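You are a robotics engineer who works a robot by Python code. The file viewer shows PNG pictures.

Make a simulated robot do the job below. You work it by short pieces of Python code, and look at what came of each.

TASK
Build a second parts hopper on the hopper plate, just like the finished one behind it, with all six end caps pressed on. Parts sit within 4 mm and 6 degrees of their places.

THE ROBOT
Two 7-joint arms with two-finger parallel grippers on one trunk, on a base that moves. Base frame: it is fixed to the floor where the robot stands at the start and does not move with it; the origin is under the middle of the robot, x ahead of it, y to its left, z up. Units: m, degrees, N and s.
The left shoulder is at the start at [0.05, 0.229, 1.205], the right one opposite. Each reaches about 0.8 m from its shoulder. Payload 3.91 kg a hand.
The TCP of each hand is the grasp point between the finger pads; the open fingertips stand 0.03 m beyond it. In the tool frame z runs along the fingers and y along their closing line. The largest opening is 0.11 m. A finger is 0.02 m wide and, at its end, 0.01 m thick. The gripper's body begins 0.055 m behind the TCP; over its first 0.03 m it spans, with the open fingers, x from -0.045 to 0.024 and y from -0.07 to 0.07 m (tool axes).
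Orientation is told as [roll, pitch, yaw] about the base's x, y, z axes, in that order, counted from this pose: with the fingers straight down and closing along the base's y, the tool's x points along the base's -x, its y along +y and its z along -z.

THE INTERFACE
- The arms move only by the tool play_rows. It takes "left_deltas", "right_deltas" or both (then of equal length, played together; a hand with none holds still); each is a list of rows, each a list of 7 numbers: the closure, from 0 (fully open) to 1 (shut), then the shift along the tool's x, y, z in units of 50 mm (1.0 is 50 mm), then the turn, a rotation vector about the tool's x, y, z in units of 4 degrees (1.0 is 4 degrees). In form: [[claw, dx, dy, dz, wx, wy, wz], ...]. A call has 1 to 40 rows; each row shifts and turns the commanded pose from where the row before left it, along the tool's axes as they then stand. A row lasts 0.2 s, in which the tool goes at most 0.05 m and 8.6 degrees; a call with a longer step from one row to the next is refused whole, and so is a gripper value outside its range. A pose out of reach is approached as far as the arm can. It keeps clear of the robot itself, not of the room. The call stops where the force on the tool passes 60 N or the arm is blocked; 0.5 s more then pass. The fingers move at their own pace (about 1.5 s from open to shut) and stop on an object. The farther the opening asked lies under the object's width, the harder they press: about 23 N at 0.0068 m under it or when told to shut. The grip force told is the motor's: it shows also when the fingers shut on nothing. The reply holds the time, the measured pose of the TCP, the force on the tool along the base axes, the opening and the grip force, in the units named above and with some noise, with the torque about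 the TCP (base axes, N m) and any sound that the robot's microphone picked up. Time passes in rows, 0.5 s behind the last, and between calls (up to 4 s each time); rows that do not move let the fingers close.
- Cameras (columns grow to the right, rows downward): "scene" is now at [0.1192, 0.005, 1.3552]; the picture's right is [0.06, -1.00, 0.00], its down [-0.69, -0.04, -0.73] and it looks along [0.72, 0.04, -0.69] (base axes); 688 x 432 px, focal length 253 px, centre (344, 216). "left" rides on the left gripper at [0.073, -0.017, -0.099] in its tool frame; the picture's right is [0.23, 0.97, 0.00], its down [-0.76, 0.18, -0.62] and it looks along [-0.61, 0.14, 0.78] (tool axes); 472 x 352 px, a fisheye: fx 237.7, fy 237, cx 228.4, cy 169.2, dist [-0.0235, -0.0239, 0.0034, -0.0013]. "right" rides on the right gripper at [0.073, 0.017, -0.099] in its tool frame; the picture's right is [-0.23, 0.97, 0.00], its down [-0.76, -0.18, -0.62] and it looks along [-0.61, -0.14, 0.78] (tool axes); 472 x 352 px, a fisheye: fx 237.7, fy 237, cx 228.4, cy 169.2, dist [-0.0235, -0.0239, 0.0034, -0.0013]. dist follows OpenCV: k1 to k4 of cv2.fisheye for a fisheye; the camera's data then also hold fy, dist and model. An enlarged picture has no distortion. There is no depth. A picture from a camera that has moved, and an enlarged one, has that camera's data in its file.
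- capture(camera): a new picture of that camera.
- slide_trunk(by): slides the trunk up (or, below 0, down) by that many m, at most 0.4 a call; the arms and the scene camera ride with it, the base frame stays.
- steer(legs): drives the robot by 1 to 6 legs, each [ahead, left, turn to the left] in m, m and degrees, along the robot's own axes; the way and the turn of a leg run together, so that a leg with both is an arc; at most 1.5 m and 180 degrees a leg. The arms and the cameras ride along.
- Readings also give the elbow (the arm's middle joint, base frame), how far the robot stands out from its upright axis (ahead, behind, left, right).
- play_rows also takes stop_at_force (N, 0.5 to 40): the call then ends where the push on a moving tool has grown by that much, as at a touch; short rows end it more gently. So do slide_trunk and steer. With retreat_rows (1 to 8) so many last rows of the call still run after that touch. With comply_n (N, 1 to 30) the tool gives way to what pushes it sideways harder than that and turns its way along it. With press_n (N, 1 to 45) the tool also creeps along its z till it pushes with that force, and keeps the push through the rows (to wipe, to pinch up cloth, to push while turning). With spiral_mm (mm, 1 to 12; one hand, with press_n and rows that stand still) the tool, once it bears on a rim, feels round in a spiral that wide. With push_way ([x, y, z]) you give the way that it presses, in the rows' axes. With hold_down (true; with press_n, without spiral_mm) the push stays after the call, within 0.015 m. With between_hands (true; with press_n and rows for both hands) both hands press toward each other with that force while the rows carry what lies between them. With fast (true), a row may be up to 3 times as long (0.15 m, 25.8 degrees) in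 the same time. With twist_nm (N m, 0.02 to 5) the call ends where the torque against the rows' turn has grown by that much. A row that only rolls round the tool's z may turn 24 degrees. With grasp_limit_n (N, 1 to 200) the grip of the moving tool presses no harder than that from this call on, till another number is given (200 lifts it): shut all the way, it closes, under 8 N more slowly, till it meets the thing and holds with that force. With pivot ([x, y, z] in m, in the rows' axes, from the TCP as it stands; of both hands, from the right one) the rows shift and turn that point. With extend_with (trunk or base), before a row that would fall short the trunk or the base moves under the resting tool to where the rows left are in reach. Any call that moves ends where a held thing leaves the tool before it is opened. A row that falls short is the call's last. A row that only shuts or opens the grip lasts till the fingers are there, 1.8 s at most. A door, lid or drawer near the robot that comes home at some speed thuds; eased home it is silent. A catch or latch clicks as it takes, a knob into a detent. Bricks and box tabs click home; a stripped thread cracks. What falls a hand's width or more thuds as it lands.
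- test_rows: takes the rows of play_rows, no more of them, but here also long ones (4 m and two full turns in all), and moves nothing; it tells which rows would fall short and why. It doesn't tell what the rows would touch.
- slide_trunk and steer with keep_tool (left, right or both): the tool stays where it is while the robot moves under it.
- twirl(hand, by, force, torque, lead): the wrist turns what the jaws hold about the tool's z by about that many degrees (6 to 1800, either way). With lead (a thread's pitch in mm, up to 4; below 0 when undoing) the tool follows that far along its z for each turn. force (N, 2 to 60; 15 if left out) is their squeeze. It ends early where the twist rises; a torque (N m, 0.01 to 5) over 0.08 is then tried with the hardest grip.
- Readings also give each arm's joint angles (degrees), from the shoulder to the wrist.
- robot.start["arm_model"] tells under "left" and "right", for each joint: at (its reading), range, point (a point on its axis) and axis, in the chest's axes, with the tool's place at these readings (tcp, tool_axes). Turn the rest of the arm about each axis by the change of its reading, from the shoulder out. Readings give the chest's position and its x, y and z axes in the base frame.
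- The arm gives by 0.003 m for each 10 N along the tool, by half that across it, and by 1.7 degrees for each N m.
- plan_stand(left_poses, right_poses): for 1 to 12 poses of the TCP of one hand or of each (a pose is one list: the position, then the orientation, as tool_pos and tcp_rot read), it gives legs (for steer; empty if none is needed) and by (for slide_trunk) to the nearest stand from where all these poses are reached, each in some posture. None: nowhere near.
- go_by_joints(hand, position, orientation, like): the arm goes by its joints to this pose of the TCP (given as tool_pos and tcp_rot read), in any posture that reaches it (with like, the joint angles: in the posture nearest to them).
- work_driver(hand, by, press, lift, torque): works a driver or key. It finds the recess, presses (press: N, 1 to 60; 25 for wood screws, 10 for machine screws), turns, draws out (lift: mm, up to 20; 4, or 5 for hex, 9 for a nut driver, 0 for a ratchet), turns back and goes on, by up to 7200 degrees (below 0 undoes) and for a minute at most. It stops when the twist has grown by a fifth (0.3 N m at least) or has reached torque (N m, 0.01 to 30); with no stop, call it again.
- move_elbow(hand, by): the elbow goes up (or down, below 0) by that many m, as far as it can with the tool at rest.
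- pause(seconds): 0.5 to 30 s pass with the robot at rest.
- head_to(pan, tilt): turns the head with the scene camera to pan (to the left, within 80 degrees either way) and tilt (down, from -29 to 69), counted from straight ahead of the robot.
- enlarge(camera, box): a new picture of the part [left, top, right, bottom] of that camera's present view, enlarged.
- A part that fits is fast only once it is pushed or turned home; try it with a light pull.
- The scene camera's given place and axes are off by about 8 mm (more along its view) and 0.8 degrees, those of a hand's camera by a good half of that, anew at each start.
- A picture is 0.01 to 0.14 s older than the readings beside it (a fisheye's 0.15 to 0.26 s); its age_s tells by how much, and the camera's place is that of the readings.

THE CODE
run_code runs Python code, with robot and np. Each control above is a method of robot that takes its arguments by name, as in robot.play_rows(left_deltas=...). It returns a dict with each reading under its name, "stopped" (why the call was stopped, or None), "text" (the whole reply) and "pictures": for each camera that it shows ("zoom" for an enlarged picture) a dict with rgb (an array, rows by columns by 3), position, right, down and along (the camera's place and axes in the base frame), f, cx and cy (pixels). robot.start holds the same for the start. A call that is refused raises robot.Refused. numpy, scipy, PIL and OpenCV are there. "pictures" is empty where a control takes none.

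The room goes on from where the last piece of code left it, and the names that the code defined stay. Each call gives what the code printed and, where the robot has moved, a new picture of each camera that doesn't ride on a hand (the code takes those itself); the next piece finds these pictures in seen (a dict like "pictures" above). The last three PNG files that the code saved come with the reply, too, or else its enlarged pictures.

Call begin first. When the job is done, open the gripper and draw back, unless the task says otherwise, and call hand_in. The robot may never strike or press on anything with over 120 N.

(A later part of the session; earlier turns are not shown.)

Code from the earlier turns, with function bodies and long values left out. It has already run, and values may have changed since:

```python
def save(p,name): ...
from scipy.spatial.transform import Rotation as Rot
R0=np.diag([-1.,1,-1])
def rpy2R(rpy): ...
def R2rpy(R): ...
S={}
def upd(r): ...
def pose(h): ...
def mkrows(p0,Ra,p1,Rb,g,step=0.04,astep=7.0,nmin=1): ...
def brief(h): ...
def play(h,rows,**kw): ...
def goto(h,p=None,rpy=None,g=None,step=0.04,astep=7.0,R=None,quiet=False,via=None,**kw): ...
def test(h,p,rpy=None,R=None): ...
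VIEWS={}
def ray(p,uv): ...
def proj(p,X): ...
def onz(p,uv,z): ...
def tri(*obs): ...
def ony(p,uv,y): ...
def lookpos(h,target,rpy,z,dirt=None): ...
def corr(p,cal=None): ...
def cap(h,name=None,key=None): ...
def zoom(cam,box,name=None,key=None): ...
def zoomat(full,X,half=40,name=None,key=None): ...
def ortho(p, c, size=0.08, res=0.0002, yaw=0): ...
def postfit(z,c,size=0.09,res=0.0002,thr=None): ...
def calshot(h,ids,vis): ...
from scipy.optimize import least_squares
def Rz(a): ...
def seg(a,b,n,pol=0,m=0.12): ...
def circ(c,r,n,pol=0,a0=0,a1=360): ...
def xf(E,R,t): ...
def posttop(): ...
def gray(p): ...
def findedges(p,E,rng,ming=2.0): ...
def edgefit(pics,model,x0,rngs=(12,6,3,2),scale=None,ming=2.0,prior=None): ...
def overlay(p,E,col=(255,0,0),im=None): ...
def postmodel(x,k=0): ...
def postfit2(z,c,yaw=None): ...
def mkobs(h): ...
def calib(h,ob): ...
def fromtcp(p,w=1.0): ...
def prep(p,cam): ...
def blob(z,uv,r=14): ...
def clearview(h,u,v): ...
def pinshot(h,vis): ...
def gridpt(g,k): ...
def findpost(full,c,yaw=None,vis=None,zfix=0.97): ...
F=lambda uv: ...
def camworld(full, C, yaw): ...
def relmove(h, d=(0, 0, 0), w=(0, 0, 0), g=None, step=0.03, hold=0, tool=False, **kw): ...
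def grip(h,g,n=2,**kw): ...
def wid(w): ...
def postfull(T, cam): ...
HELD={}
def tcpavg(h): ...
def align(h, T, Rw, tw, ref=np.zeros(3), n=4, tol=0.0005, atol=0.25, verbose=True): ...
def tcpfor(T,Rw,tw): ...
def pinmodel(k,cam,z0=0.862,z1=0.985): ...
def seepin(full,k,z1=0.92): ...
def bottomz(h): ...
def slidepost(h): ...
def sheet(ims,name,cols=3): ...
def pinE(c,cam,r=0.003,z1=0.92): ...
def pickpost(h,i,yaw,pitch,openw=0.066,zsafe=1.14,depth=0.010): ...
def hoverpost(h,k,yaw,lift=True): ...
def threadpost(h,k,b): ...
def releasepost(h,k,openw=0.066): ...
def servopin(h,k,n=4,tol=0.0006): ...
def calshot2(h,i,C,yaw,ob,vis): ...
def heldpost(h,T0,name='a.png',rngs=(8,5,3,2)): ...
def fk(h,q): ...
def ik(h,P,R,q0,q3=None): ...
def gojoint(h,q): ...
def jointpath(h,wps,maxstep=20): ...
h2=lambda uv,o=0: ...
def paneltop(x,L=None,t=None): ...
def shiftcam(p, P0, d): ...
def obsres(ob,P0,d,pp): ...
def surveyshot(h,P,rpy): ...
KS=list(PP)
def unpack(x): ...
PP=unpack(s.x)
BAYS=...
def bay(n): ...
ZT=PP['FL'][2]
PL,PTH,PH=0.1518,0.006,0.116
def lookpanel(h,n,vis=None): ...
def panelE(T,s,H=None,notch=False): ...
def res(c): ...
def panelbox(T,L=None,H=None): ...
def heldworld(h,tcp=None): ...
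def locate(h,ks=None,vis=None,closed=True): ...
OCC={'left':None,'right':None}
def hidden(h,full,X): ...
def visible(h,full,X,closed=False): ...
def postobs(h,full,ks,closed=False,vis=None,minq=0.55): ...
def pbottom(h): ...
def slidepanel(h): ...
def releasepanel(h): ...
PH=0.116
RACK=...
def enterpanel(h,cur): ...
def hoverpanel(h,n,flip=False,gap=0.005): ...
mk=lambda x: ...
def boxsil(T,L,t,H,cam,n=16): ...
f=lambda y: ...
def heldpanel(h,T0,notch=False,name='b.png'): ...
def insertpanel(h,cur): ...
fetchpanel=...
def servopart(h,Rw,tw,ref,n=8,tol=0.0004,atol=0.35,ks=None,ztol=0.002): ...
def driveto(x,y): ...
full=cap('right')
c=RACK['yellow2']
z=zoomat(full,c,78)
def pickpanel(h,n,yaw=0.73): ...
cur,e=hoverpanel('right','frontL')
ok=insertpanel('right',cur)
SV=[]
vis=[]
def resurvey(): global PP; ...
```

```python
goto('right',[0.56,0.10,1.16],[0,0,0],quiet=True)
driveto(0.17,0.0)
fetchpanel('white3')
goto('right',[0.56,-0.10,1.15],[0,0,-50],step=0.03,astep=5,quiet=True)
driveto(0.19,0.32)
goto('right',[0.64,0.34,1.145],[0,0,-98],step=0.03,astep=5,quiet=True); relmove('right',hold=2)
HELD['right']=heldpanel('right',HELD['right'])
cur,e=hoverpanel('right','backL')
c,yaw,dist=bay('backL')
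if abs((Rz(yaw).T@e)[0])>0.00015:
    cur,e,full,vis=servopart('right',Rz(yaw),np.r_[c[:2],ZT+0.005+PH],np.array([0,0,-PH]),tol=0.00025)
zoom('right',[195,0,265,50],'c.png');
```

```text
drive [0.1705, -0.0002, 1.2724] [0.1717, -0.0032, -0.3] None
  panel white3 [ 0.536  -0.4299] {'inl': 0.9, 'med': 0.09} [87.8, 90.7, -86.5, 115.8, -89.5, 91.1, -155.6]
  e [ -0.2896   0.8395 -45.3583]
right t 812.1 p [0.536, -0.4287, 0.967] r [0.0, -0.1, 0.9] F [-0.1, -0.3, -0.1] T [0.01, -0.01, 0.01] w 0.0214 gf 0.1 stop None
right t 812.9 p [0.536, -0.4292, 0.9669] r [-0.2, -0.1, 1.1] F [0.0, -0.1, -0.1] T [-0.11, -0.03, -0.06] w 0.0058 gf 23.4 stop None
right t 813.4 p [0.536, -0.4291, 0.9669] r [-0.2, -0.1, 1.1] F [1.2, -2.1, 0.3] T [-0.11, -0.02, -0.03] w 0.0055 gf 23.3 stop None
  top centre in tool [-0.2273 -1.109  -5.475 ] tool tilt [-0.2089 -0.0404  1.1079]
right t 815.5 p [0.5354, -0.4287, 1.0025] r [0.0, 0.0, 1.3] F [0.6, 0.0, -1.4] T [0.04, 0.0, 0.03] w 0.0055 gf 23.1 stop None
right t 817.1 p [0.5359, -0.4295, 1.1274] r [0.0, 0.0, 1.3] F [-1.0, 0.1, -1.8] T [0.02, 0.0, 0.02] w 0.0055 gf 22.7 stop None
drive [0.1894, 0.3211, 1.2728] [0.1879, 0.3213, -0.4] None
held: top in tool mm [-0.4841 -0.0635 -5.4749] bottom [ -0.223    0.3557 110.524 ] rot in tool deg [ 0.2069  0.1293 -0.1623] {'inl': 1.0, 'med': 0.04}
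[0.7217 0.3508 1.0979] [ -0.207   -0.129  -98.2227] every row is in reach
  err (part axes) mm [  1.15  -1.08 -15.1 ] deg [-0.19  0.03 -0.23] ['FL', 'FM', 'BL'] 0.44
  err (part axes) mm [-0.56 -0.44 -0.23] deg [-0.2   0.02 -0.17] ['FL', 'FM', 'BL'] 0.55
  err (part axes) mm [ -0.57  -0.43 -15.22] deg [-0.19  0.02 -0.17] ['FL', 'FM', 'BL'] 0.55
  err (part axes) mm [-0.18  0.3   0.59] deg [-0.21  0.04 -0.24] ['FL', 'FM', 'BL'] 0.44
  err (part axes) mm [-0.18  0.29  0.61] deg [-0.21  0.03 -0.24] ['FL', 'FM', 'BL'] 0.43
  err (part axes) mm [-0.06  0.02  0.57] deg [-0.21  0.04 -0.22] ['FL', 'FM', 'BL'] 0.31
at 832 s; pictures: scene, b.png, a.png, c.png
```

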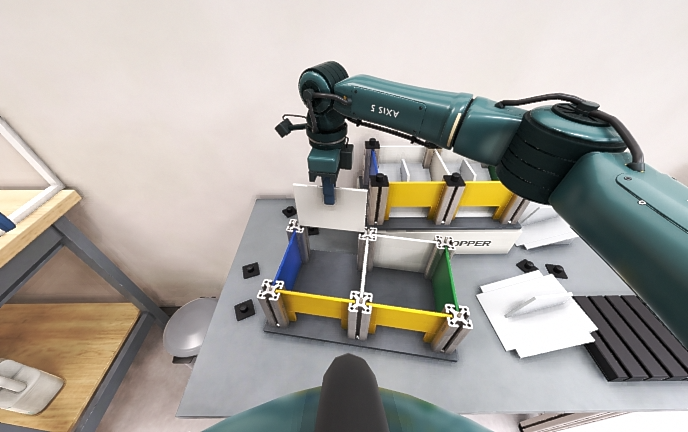

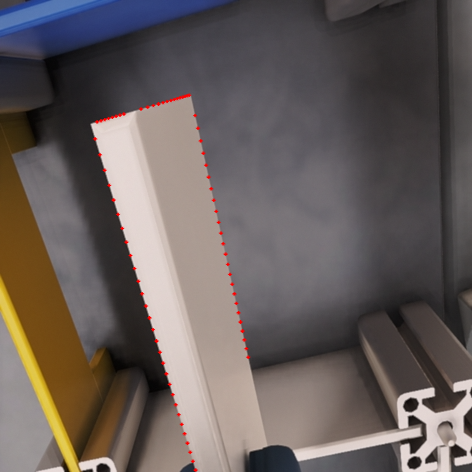

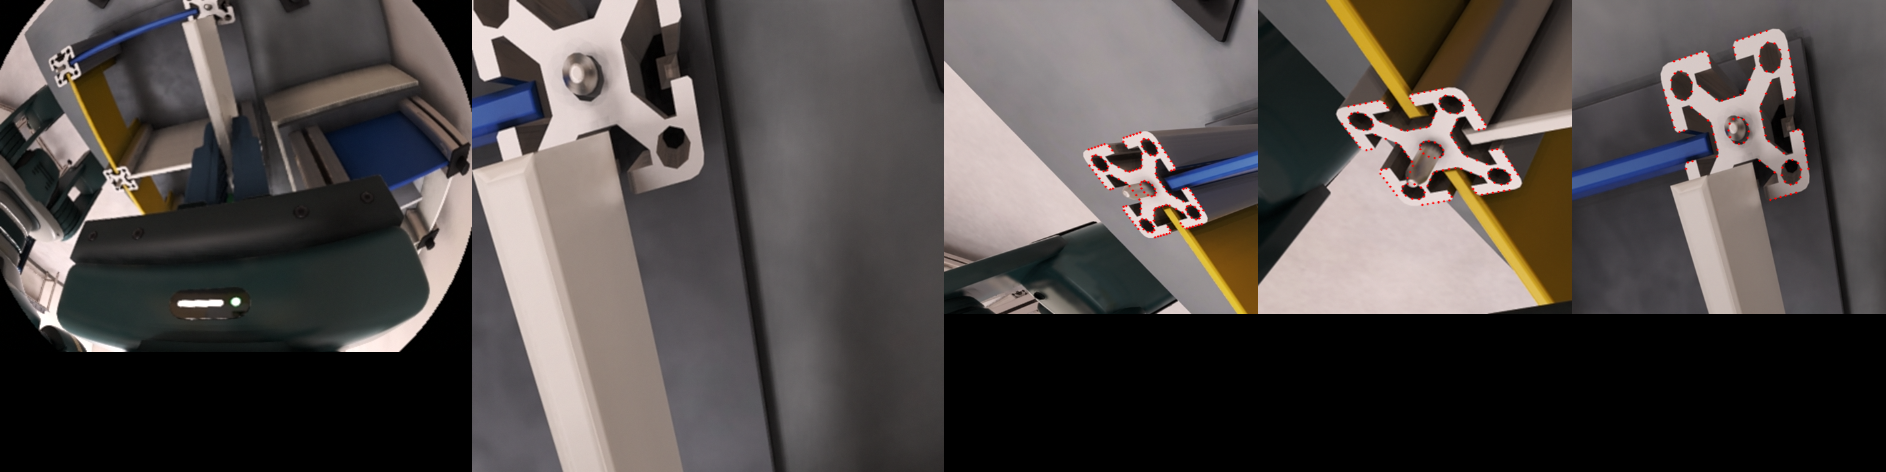

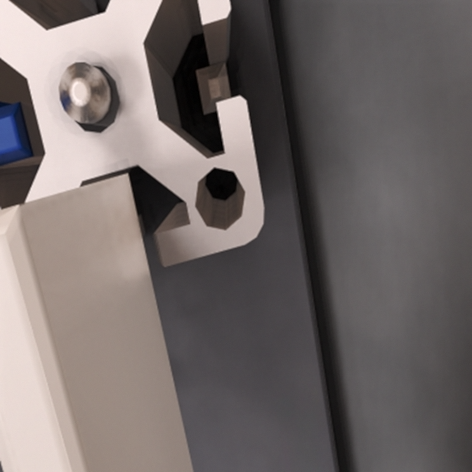

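```python
ok=insertpanel('right',cur); print(ok)
full=cap('right'); sheet([full['rgb'],zoom('right',[140,0,330,150])['rgb']],'a.png')
```

```text
right t 835.7 p [0.7211, 0.3524, 1.0847] r [0.0, -0.2, -98.1] F [0.0, -0.3, -1.3] T [0.0, 0.04, -0.01] w 0.0055 gf 23.2 stop None
   bottom 0.9741774451516834
right t 838.4 p [0.7223, 0.3518, 1.0519] r [0.0, -0.2, -98.1] F [-1.1, 0.2, -1.4] T [0.01, 0.03, -0.03] w 0.0055 gf 23.1 stop None
   bottom 0.9414
right t 841.1 p [0.7232, 0.3521, 1.0107] r [0.0, -0.2, -98.1] F [-0.2, 0.0, -0.2] T [-0.02, 0.01, -0.02] w 0.0055 gf 22.9 stop None
   bottom 0.9002
right t 843.4 p [0.7209, 0.3514, 0.9772] r [0.0, -0.2, -98.1] F [-0.2, 0.4, -1.6] T [0.04, 0.01, 0.01] w 0.0055 gf 22.6 stop None
   bottom 0.8667
right t 845.8 p [0.7212, 0.3526, 0.9738] r [0.0, -0.1, -98.1] F [-0.1, -0.4, 0.2] T [0.08, 0.05, -0.02] w 0.0055 gf 23.2 stop stopped in row 9 (right hand): the force on the tool changed by as much as was asked; the commanded pose now lies on the row's line, as far along as the tool got
   bottom 0.8633
right t 846.4 p [0.7211, 0.3526, 0.9738] r [0.0, -0.1, -98.1] F [0.2, -0.4, 0.2] T [0.02, 0.0, 0.02] w 0.0235 gf 0.0 stop None
True
at 849 s; pictures: scene, a.png
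```

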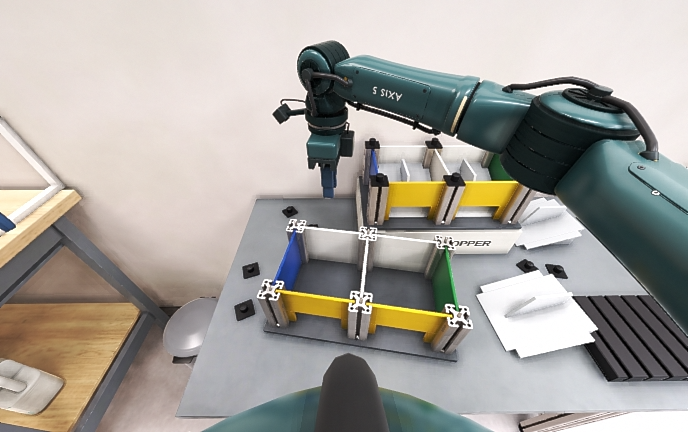

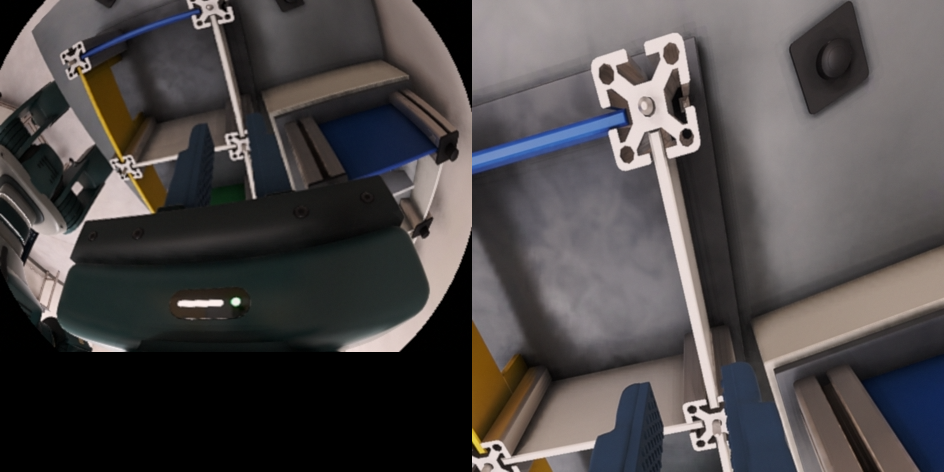

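```python
zs_=lambda x:0.0338+0.3844*x
def chuteE():
    a,b=0.080,0.063
    pts=[(-a,-b),(-b,-b),(-b,-a),(b,-a),(b,-b),(a,-b),(a,b),(b,b),(b,a),(-b,a),(-b,b),(-a,b)]
    E=[]
    for p,q in zip(pts,pts[1:]+pts[:1]):
        L=np.hypot(p[0]-q[0],p[1]-q[1]); E.append(seg([*p,zs_(p[0])],[*q,zs_(q[0])],24 if L>0.05 else 5,1,0.05 if L>0.05 else 0.2))
    t=0.003
    E+=[seg([-.02,-t,.091],[.06,-t,.091],10,1),seg([.06,t,.091],[-.02,t,.091],10,1),seg([-.02,t,.091],[-.02,-t,.091],3,1,.25)]
    return np.vstack(E)
CE=chuteE()
def imgmask(h,full,X,closed=True):
    uv=proj(full,X); u,v=uv.T
    if h=='left': u=2*228.4-u
    m=(v<208-(u-70)*0.13)
    if closed: m&=~((u>182)&(u<292)&(v>106))
    else: m&=~(((u<168)&(v>128+np.maximum(0,135-u)))|((u>300)&(v>95+np.maximum(0,u-345))))
    return m
CH={1:np.array([0.5752,-0.0824,0.85,-83.4])}
def lookchute(h,c,closed,rngs=(12,6,3,2)):
    full=cap(h); z=zoomat(full,np.array(c[:3])+[0,0,0.03],85)
    E0=xf(CE,Rz(c[3]),c[:3]); m=imgmask(h,full,E0[:,:3],closed)
    x,q=edgefit([z],lambda x,k:xf(CE[m],Rz(x[3]),x[:3]),c,rngs=rngs,ming=3,prior=lambda x:np.array([(x[2]-0.85)/0.0003]))
    print('  chute',x,q); return x,full,overlay(z,xf(CE[m],Rz(x[3]),x[:3]))
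goto('right',[0.58,0.10,1.16],[0,0,-83],quiet=True)
driveto(0.17,0.12)
c=CH[1]; G=c[:3]+Rz(c[3])@[0.02,0,0.087]
goto('right',G+[0,0,0.15],[0,0,c[3]],g=wid(0.03)); relmove('right',hold=2)
x,full,im=lookchute('right',c,True); CH[1]=x; sheet([full['rgb'],im],'a.png')
```

```text
drive [0.1694, 0.1224, 1.2717] [0.168, 0.1222, -0.0] None
right t 854.6 p [0.5763, -0.1039, 1.0876] r [-0.1, -0.4, -83.7] F [0.5, 0.8, 0.7] T [0.01, -0.04, -0.01] w 0.0294 gf 0.0 stop None
  chute [  0.5753  -0.0824   0.8507 -83.4772] {'inl': 0.93, 'med': 0.06}
at 855 s; pictures: scene, a.png
```

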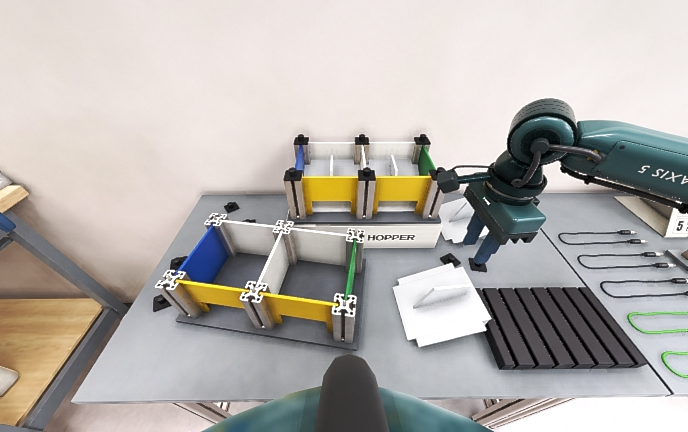

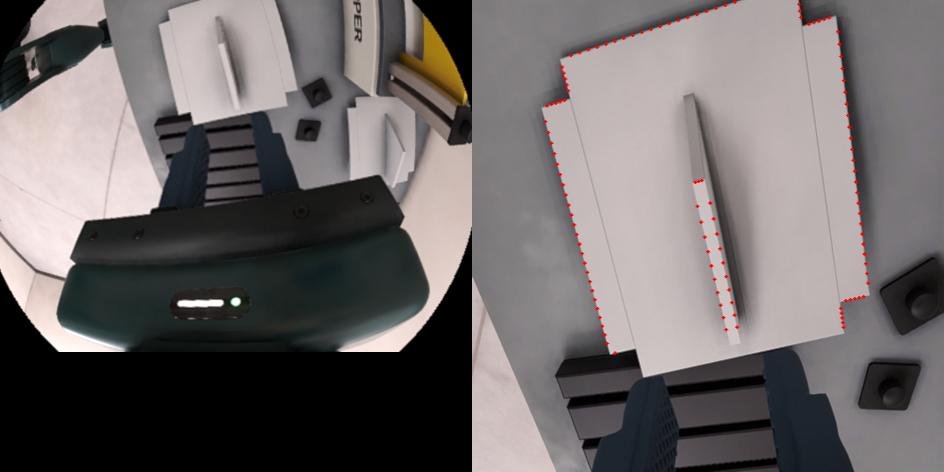

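```python
def heldchute(h,T0,name='b.png'):
    full=cap(h); P,R=full['tcp']; zs=[zoom(h,[100,0,250,150]),zoom(h,[220,0,370,150]),zoom(h,[80,60,380,200])]
    Rp=R@T0[0]; tp=P+R@T0[1]; piv=np.array([0.02,0,0.08])
    def mk(x):
        Rr=Rp@Rot.from_rotvec(x[3:]).as_matrix(); return Rr,tp+Rp@(x[:3]+piv)-Rr@piv
    m=imgmask(h,full,xf(CE,Rp,tp)[:,:3],True)
    ms=[]
    for z in zs:
        uv=proj(z,xf(CE,Rp,tp)[:,:3]); ms.append(m&(uv.min(1)>12)&(uv.max(1)<460))
    x,q=edgefit(zs,lambda x,k:xf(CE[ms[k]],*mk(x)),np.zeros(6),rngs=(14,7,3,2),ming=3,prior=lambda x:x[:3]/0.001)
    Rw,tw=mk(x); T=(R.T@Rw,R.T@(tw-P))
    print('held chute: origin in tool mm',T[1]*1000,'rot in tool deg',np.degrees(Rot.from_matrix(R0@T[0]).as_rotvec()),q)
    if name: sheet([full['rgb']]+[overlay(z,xf(CE[ms[k]],Rw,tw)) for k,z in enumerate(zs)],name,4)
    return T
def pickchute(h,c,full):
    G=c[:3]+Rz(c[3])@[0.02,0,0.087]; P,Rt=full['tcp']
    w=np.degrees(Rot.from_matrix(rpy2R([0,0,c[3]])@Rt.T).as_rotvec())
    relmove(h,G+[0,0,0.045]-P,w if np.linalg.norm(w)>0.3 else (0,0,0),step=0.02,hold=2)
    P,Rt=cap(h)['tcp']; e=G-P; print('  e',e*1000); assert np.hypot(*e[:2])<0.004
    relmove(h,[e[0],e[1],0],hold=1)
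    r=relmove(h,[0,0,e[2]],step=0.005,stop_at_force=4); brief(h); assert not r['stopped']
    grip(h,1.0,1); upd(robot.pause(seconds=0.5)); brief(h)
    P,Rt=cap(h)['tcp']; T0=(Rt.T@Rz(c[3]),Rt.T@(c[:3]-P))
    relmove(h,[0,0,0.02],step=0.005,hold=3); brief(h)
    HELD[h]=heldchute(h,T0)
pickchute('right',CH[1],full)
```

```text
e [  0.4164  -1.3938 -44.9881]
right t 859.7 p [0.5772, -0.1025, 0.9387] r [0.1, 0.1, -83.1] F [-0.4, 0.1, 0.7] T [-0.01, 0.01, 0.01] w 0.0294 gf 0.0 stop None
right t 860.5 p [0.5784, -0.101, 0.9379] r [0.1, 0.1, -83.1] F [-0.6, 0.4, -0.7] T [0.04, -0.03, -0.01] w 0.0058 gf 22.8 stop None
right t 861.0 p [0.5784, -0.101, 0.9379] r [0.1, 0.1, -83.1] F [0.1, 0.2, 0.0] T [-0.01, 0.02, -0.01] w 0.0058 gf 23.2 stop None
right t 862.7 p [0.579, -0.1022, 0.958] r [0.1, 0.1, -83.1] F [-1.0, 0.3, -1.5] T [-0.02, 0.01, -0.03] w 0.0058 gf 22.8 stop None
held chute: origin in tool mm [19.048   0.2974 86.4843] rot in tool deg [ 0.1124 -0.3238 -0.188 ] {'inl': 0.97, 'med': 0.12}
at 863 s; pictures: scene, b.png
```

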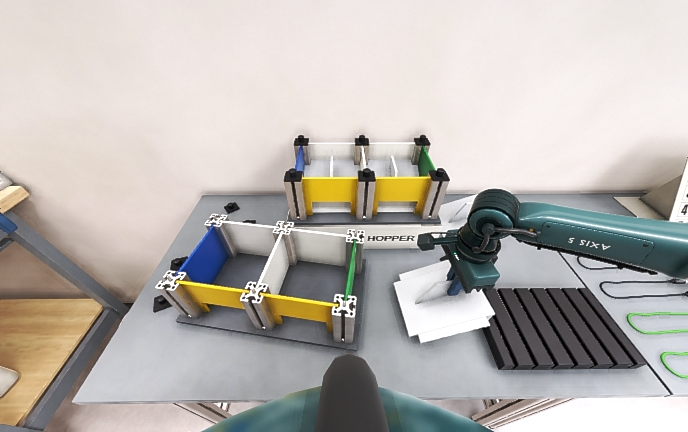

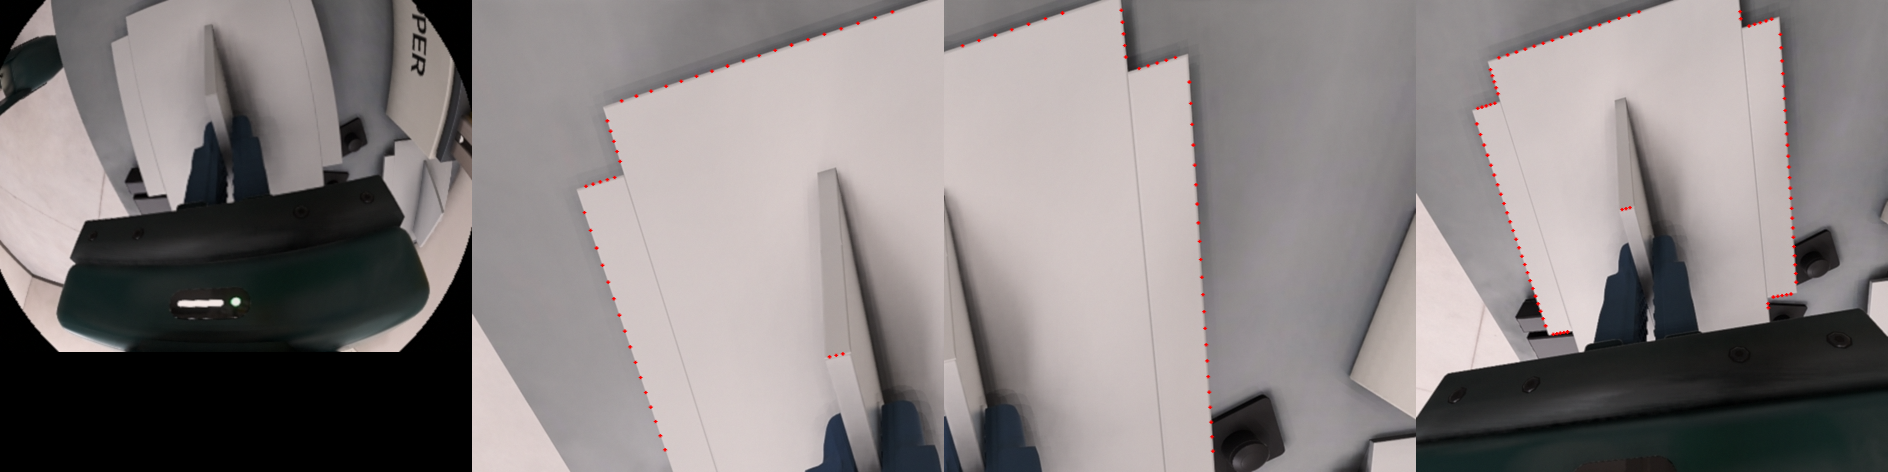

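```python
CHOCC=[([-.082,-.082,0],[-.03,.082,.024]),([-.03,-.082,0],[.03,.082,.047]),([.03,-.082,0],[.082,.082,.066])]
def cbottom(h): return heldworld(h)[1][2]
def baycentre(ks): 
    c=np.mean([PP[k][:3] for k in ks],0); return c
def hoverchute(h,ks):
    c=baycentre(ks); yaw=np.mean([bay(n)[1] for n in(('right','mid') if 'FR' in ks else ('left','mid'))]+[bay(n)[1]+90 for n in(('frontR','backR') if 'FR' in ks else ('frontL','backL'))])
    Rw=Rz(yaw); tw=np.r_[c[:2],ZT+0.004]; up=np.array([0,0,0.034])
    P,R=tcpfor(HELD[h],Rw,tw); t=test(h,P+up,R=R); print(P,R2rpy(R),t[:200]); assert t.startswith('every')
    goto(h,P+up,R=R,step=0.02,astep=4,quiet=True); relmove(h,hold=2)
    HELD[h]=heldchute(h,HELD[h])
    servopart(h,Rw,tw+up*0.6,np.zeros(3),n=1)
    cur,e,full,vis=servopart(h,Rw,tw,np.zeros(3),tol=0.0005,n=5)
    sheet([full['rgb'],zoom(h,[80,0,380,150])['rgb']]+vis,'a.png',5)
    return cur,e
OCC['right']=CHOCC
relmove('right',[0,0,1.02-cbottom('right')],step=0.02)
goto('right',[0.59,-0.02,pose('right')[0][2]],[0,0,-8.5],step=0.02,astep=4)
cur,e=hoverchute('right',['FM','FR','BM','BR'])
```

```text
right t 869.0 p [0.5902, -0.0183, 1.1077] r [0.1, 0.0, -8.4] F [0.6, 0.6, -1.8] T [0.02, -0.02, 0.02] w 0.0058 gf 23.0 stop None
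[0.6315 0.192  1.0728] [-0.1119  0.324  -8.4701] every row is in reach
held chute: origin in tool mm [19.0602  0.2996 86.4724] rot in tool deg [ 0.0801 -0.3334 -0.1951] {'inl': 0.92, 'med': 0.12}
  err (part axes) mm [ -1.36   1.28 -13.62] deg [-0.01 -0.19  0.03] ['BL'] 0.18
  err (part axes) mm [ 0.24 -0.46  0.54] deg [ 0.03 -0.13  0.12] ['BL'] 0.53
  err (part axes) mm [  0.32  -0.51 -19.87] deg [ 0.03 -0.15  0.14] ['BL'] 0.49
  err (part axes) mm [0.23 0.23 0.22] deg [ 0.07 -0.12  0.11] ['FR', 'BL'] 0.28
at 874 s; pictures: scene, b.png, a.png
```

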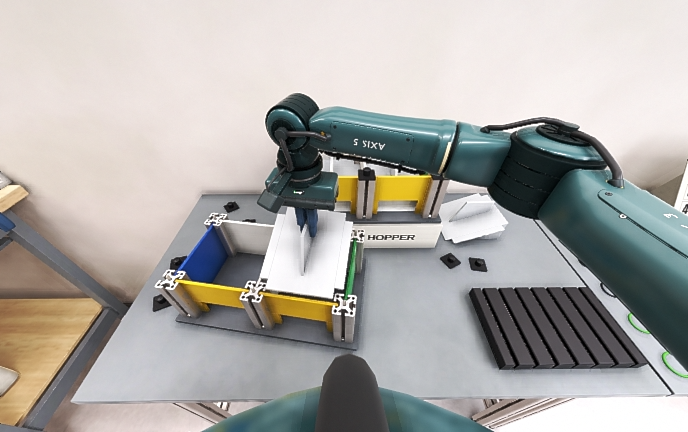

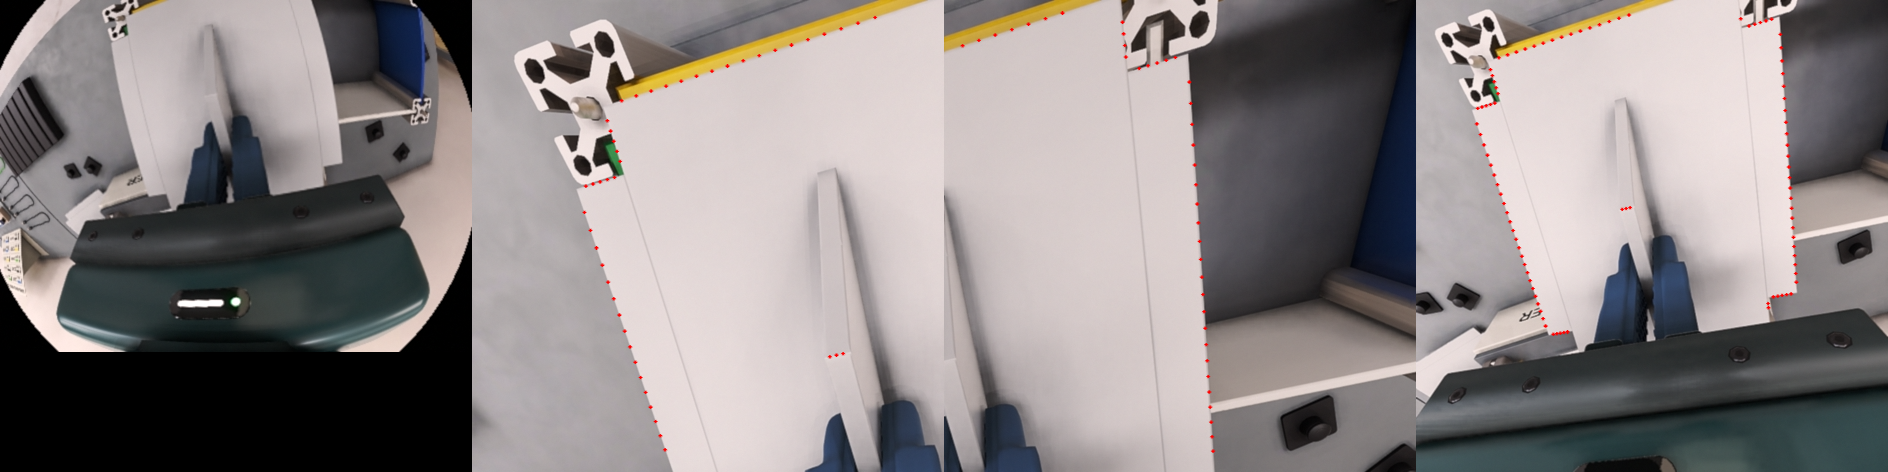

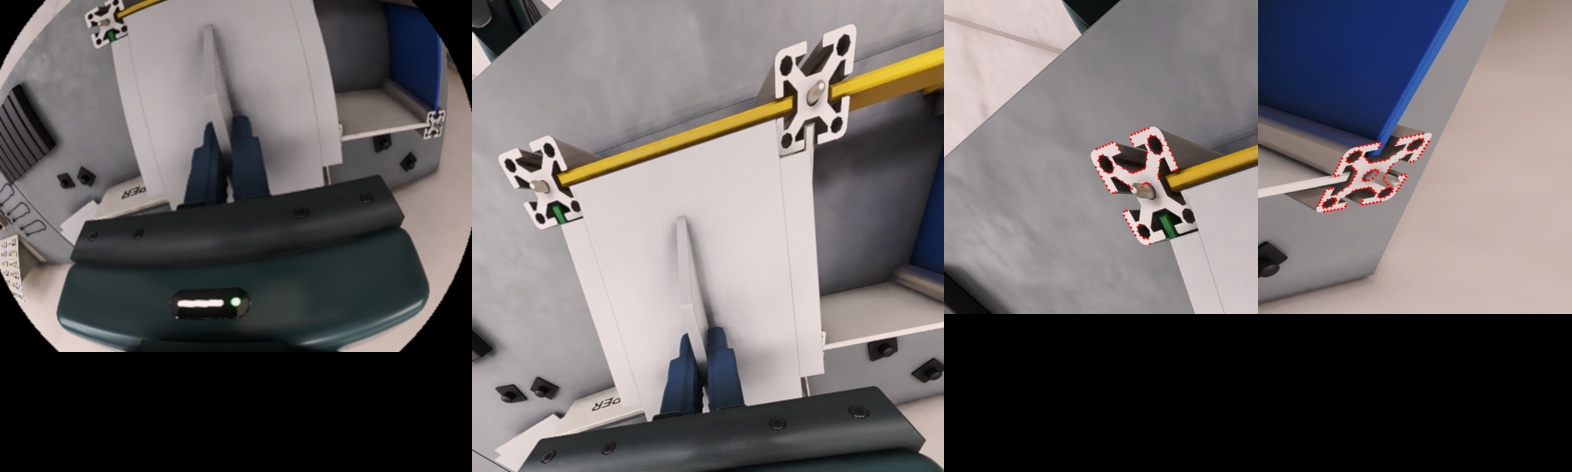

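```python
def lowerchute(h):
    for zt,st in ((0.965,0.001),(0.94,0.0015),(0.91,0.0012),(0.868,0.003),(0.856,0.0008)):
        r=relmove(h,[0,0,zt-cbottom(h)],step=st,stop_at_force=3); brief(h); print('   bottom',heldworld(h)[1])
        if r['stopped']: break
    return cbottom(h)<0.8655
def releasechute(h):
    grip(h,wid(0.03),1); OCC[h]=None
    relmove(h,[0,0,0.05],step=0.01); relmove(h,[0,0,0.13],step=0.035,hold=2)
ok=lowerchute('right'); print(ok)
if ok: releasechute('right')
full=cap('right'); sheet([full['rgb'],zoom('right',[100,0,360,150])['rgb']],'a.png')
```

```text
right t 878.8 p [0.632, 0.1919, 1.0517] r [-0.1, 0.5, -8.6] F [0.7, 1.3, -1.4] T [-0.02, -0.04, 0.01] w 0.0058 gf 22.9 stop None
   bottom [0.6124 0.195  0.9654]
right t 882.5 p [0.631, 0.1925, 1.0266] r [-0.1, 0.5, -8.6] F [0.1, 0.1, -2.1] T [-0.02, 0.0, 0.03] w 0.0058 gf 23.5 stop None
   bottom [0.6114 0.1956 0.9403]
right t 888.1 p [0.6315, 0.1918, 0.9943] r [-0.2, 0.5, -8.5] F [0.3, 0.2, -1.6] T [-0.03, -0.02, 0.0] w 0.0058 gf 23.3 stop None
   bottom [0.6119 0.1947 0.908 ]
right t 891.2 p [0.6307, 0.192, 0.9541] r [-0.2, 0.5, -8.6] F [0.2, -0.6, -1.3] T [0.0, -0.02, 0.02] w 0.0058 gf 23.0 stop None
   bottom [0.6111 0.195  0.8678]
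right t 893.3 p [0.6307, 0.1929, 0.9507] r [0.0, 0.5, -8.5] F [-0.3, 0.4, 0.7] T [0.06, -0.11, 0.02] w 0.0058 gf 23.0 stop stopped in row 8 (right hand): the force on the tool changed by as much as was asked; the commanded pose now lies on the row's line, as far along as the tool got
   bottom [0.6111 0.1961 0.8644]
True
right t 893.8 p [0.6307, 0.1928, 0.9506] r [0.0, 0.3, -8.6] F [-0.2, 0.2, 0.2] T [0.02, -0.01, -0.03] w 0.0301 gf 0.0 stop None
at 896 s; pictures: scene, a.png
```

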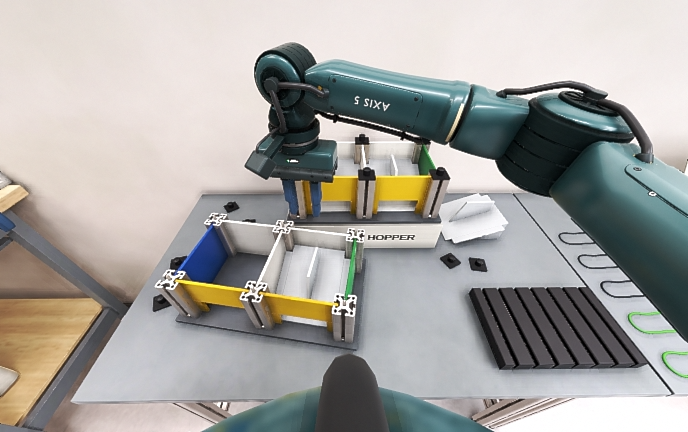

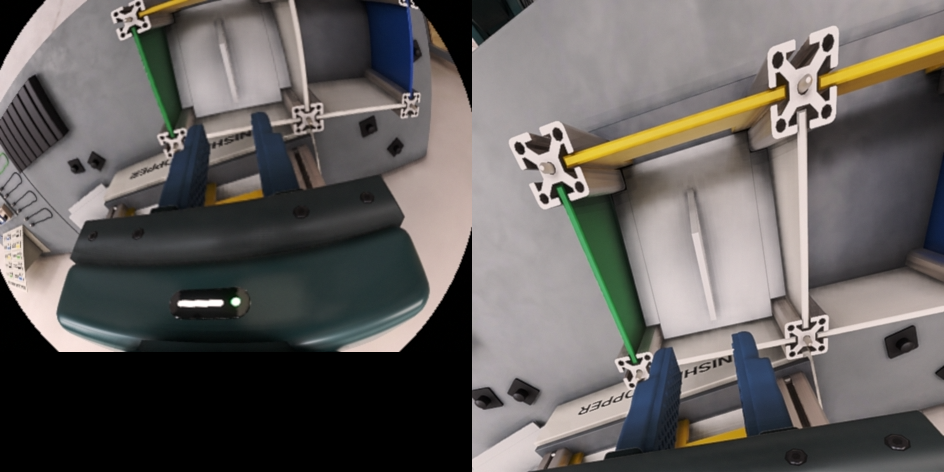

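```python
z=VIEWS['s0_chute2']; z=prep(z,'scene') if 'cam' not in z else z
a=onz(z,(268,75),0.941); b=onz(z,(406,75),0.941); print(a,b)
yaw=np.degrees(np.arctan2(*(b-a)[1::-1])); c=(a+b)/2-Rz(yaw)@[0.02,0,0.091]; CH[2]=np.r_[c,yaw]; print(CH[2])
goto('right',[0.62,-0.12,1.17],[0,0,-85],quiet=True)
driveto(0.27,0.02)
c=CH[2]; G=c[:3]+Rz(c[3])@[0.02,0,0.087]
t=test('right',G+[0,0,0.19],[0,0,c[3]]); print(t,test('right',G,[0,0,c[3]])); assert t.startswith('every')
goto('right',G+[0,0,0.19],[0,0,c[3]],g=wid(0.03)); relmove('right',hold=2)
x,full,im=lookchute('right',c,True,rngs=(25,14,7,3,2)); sheet([full['rgb'],im],'a.png')
```

```text
[ 0.8493 -0.2261  0.941 ] [ 0.8543 -0.3062  0.941 ]
[  0.8506  -0.2462   0.85   -86.4643]
drive [0.2694, 0.0214, 1.2726] [0.2697, 0.0238, -0.1] None
every row is in reach every row is in reach
right t 902.4 p [0.8507, -0.2678, 1.1261] r [-0.2, -0.1, -86.4] F [-0.4, -0.5, 0.7] T [-0.02, 0.02, 0.01] w 0.0301 gf 0.1 stop None
  chute [  0.8506  -0.2443   0.8507 -86.6122] {'inl': 0.9, 'med': 0.06}
at 903 s; pictures: scene, a.png
```

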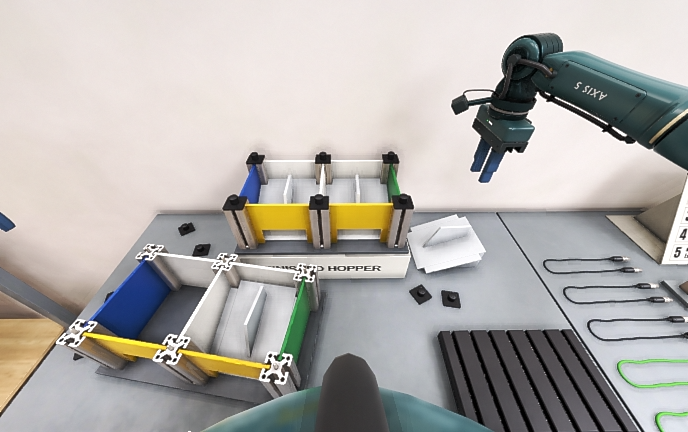

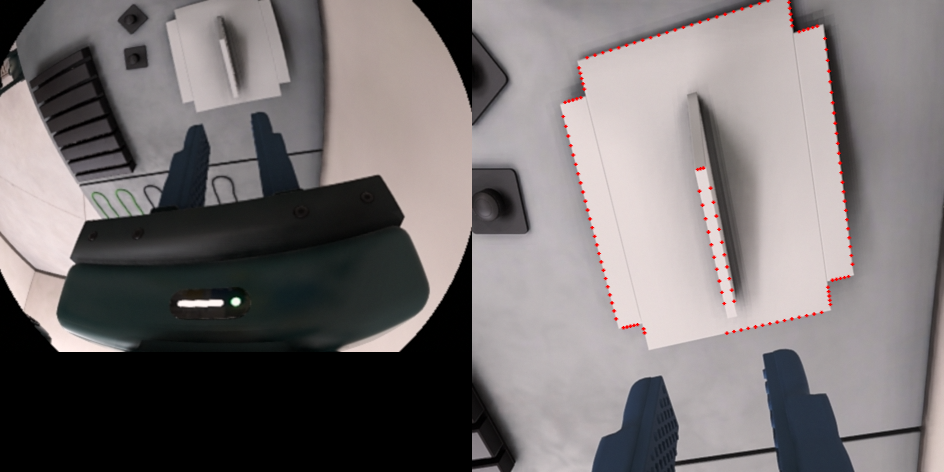

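```python
CH[2]=x
pickchute('right',CH[2],full); OCC['right']=CHOCC
relmove('right',[-0.01,-0.02,1.03-cbottom('right')],step=0.02)
zz=pose('right')[0][2]
goto('right',[0.68,-0.26,zz],step=0.025,quiet=True)
driveto(0.18,0.02)
goto('right',[0.59,-0.10,zz],[0,0,-8.5],step=0.02,astep=4)
driveto(0.18,0.29)
cur,e=hoverchute('right',['FM','FL','BM','BL'])
```

```text
e [  0.345   -0.1697 -43.7624]
right t 907.9 p [0.8528, -0.2653, 0.9391] r [-0.1, -0.2, -86.4] F [0.5, 0.2, 0.2] T [0.02, 0.03, 0.04] w 0.0301 gf 0.2 stop None
right t 908.7 p [0.8528, -0.2652, 0.9391] r [0.0, -0.1, -86.4] F [0.3, -0.4, -0.2] T [0.03, -0.04, 0.02] w 0.0059 gf 23.1 stop None
right t 909.2 p [0.8528, -0.2652, 0.9391] r [0.0, -0.1, -86.4] F [0.1, 0.3, -0.1] T [0.04, -0.07, 0.02] w 0.0059 gf 22.7 stop None
right t 910.9 p [0.8529, -0.2656, 0.9587] r [-0.1, -0.1, -86.4] F [0.9, 0.5, -2.3] T [-0.03, 0.0, -0.01] w 0.0059 gf 23.3 stop None
held chute: origin in tool mm [20.0858  0.2963 87.6117] rot in tool deg [ 0.4602  0.1624 -0.1052] {'inl': 0.94, 'med': 0.15}
drive [0.1804, 0.0192, 1.2699] [0.1798, 0.0207, 0.1] None
right t 920.9 p [0.5877, -0.1003, 1.1182] r [0.0, 0.0, -8.4] F [-0.5, 0.9, -2.0] T [0.0, -0.03, 0.0] w 0.0059 gf 23.1 stop None
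drive [0.1793, 0.2885, 1.2702] [0.1787, 0.2903, -0.2] None
[0.6573 0.3605 1.0741] [-0.4604 -0.162  -8.3788] every row is in reach
held chute: origin in tool mm [20.2272  0.2659 87.6397] rot in tool deg [ 0.009  -0.0391 -0.2468] {'inl': 0.84, 'med': 0.13}
  err (part axes) mm [  0.1    1.09 -13.88] deg [0.57 0.09 0.34] ['BR'] 0.3
  err (part axes) mm [ 0.37 -0.21 -0.77] deg [ 0.06 -0.05 -0.15] ['BR'] 0.27
  err (part axes) mm [  0.37  -0.22 -21.17] deg [ 0.06 -0.05 -0.15] ['BR'] 0.27
  err (part axes) mm [-0.24  0.4   0.59] deg [ 0.05  0.   -0.13] ['FM', 'BR'] 0.52
at 929 s; pictures: scene, b.png, a.png
```

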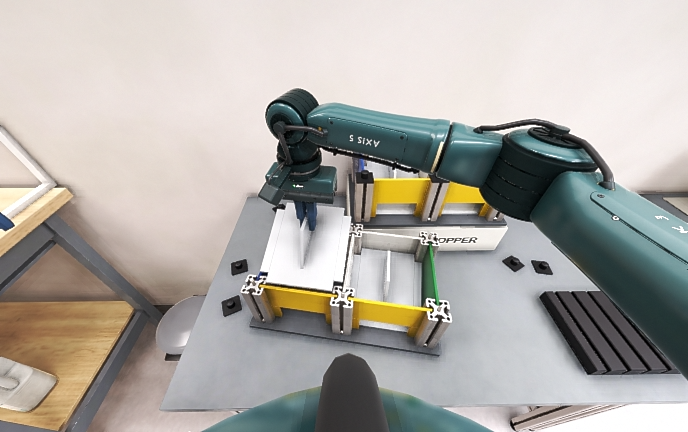

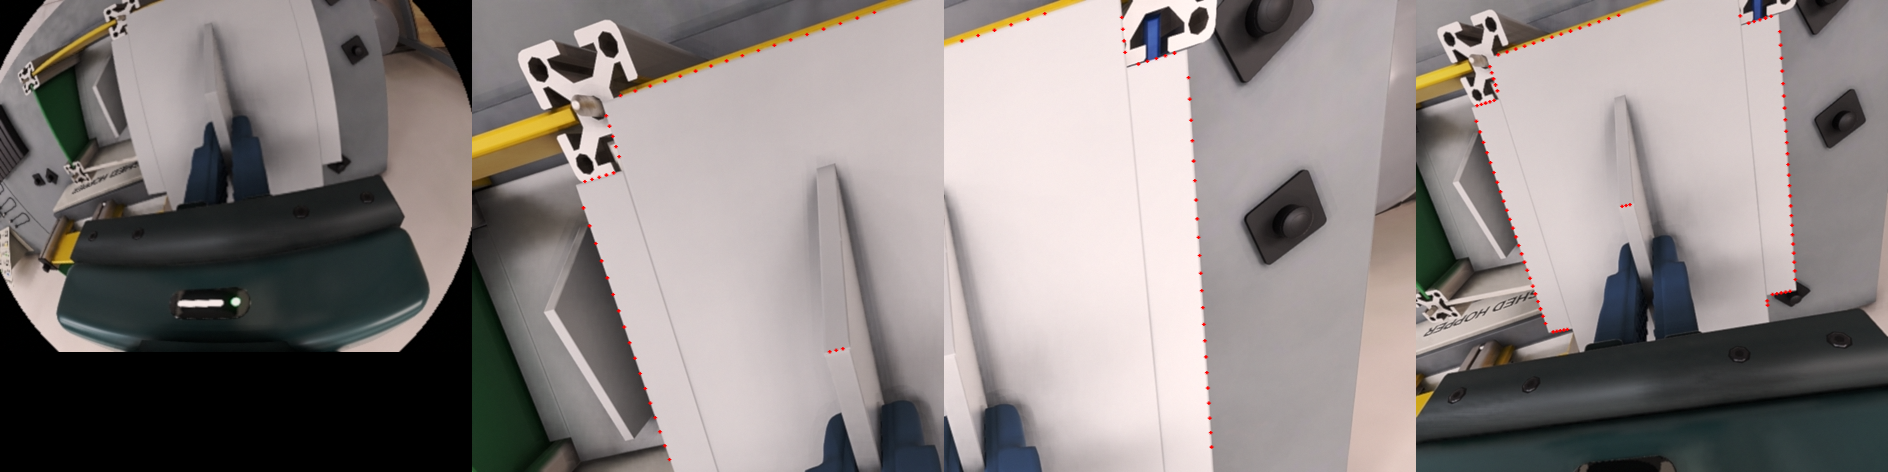

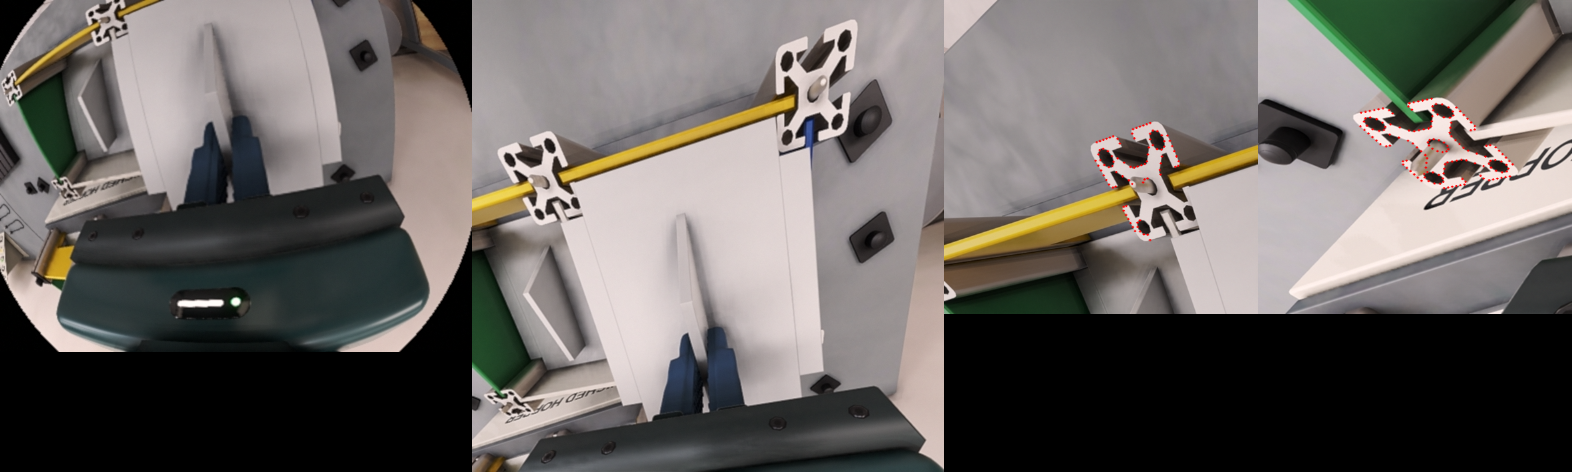

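```python
ok=lowerchute('right'); print(ok)
if ok: releasechute('right')
full=cap('right'); sheet([full['rgb'],zoom('right',[100,0,360,150])['rgb']],'a.png')
```

```text
right t 933.9 p [0.6578, 0.3606, 1.0524] r [-0.1, 0.1, -8.1] F [-0.7, 0.1, -1.4] T [0.01, -0.01, 0.0] w 0.0059 gf 23.5 stop None
   bottom [0.6376 0.3636 0.9648]
right t 937.6 p [0.6582, 0.3599, 1.0254] r [-0.1, 0.1, -8.1] F [-0.2, -0.2, -2.2] T [-0.02, -0.02, -0.03] w 0.0059 gf 23.1 stop None
   bottom [0.638  0.3629 0.9378]
right t 942.7 p [0.659, 0.3596, 0.9985] r [0.0, 0.1, -8.1] F [-0.7, -0.2, -1.1] T [0.02, -0.02, 0.01] w 0.0059 gf 23.2 stop None
   bottom [0.6389 0.3627 0.9109]
right t 946.1 p [0.6577, 0.3603, 0.9538] r [-0.1, 0.1, -8.1] F [0.1, -0.9, -1.0] T [-0.02, 0.0, -0.01] w 0.0059 gf 23.4 stop None
   bottom [0.6375 0.3633 0.8662]
right t 948.0 p [0.6577, 0.3611, 0.9518] r [0.0, 0.0, -8.1] F [-0.5, -0.3, 0.3] T [0.0, -0.09, -0.01] w 0.0059 gf 23.2 stop stopped in row 7 (right hand): the force on the tool changed by as much as was asked; the commanded pose now lies on the row's line, as far along as the tool got
   bottom [0.6377 0.3642 0.8642]
True
right t 948.7 p [0.6578, 0.361, 0.9518] r [0.0, 0.0, -8.1] F [0.3, -0.4, -0.1] T [0.02, 0.01, 0.02] w 0.0298 gf 0.1 stop None
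at 952 s; pictures: scene, a.png
```

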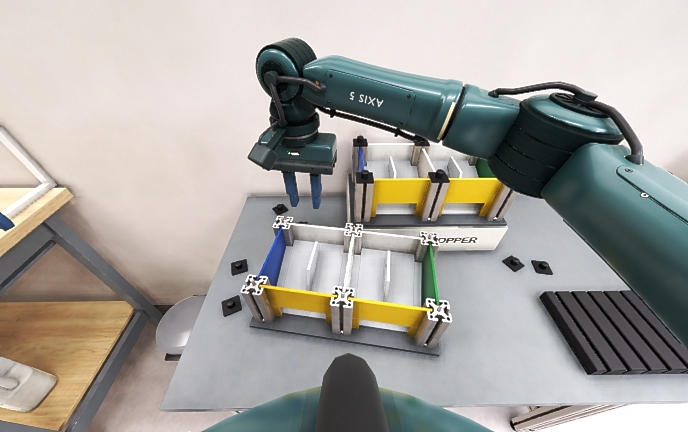

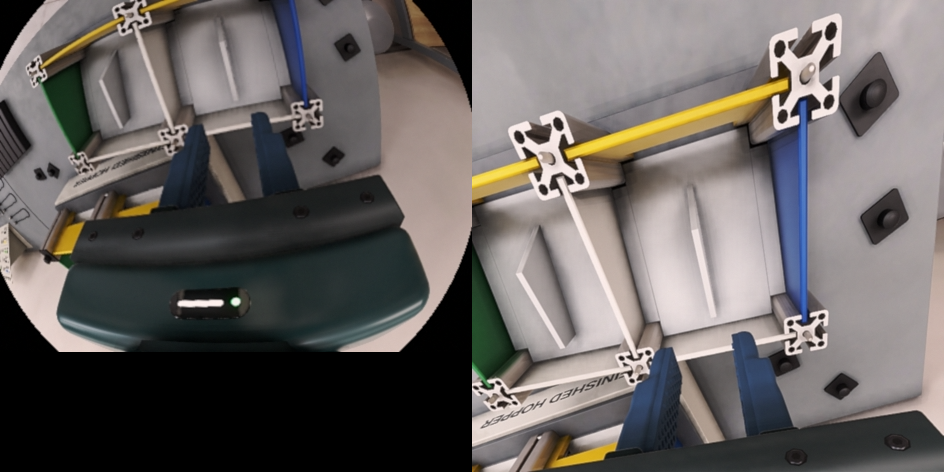

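```python
goto('right',[0.52,-0.08,1.18],[0,0,-30],quiet=True)
CAP={1:np.array([0.589,0.550,0.854,25.0])}
KV=[]
for rpy,zz in (([0,0,100],1.08),([0,0,180],1.06),([0,0,255],1.04)):
    P=lookpos('left',CAP[1][:3],rpy,zz,[-0.3,0.08,0.94]); t=test('left',P,rpy); print(P,rpy,t[:90])
    if t.startswith('every'):
        goto('left',P,rpy,quiet=True,g=0); upd(robot.pause(seconds=0.8)); full=cap('left'); print(S['left_joint angles'])
        KV.append((full,zoomat(full,CAP[1][:3],32)))
sheet([k[1]['rgb'] for k in KV]+[k[0]['rgb'] for k in KV],'a.png')
```

```text
[0.6048 0.5216 1.08  ] [0, 0, 100] every row is in reach
[85.9, 55.1, -86.0, 111.8, -91.9, 91.6, -23.5]
[0.6133 0.559  1.06  ] [0, 0, 180] every row is in reach
[83.0, 59.5, -85.9, 109.3, -94.0, 89.4, 50.1]
[0.5866 0.5692 1.04  ] [0, 0, 255] every row is in reach
[78.5, 64.6, -85.3, 114.9, -96.9, 86.7, 125.4]
at 964 s; pictures: scene, a.png
```

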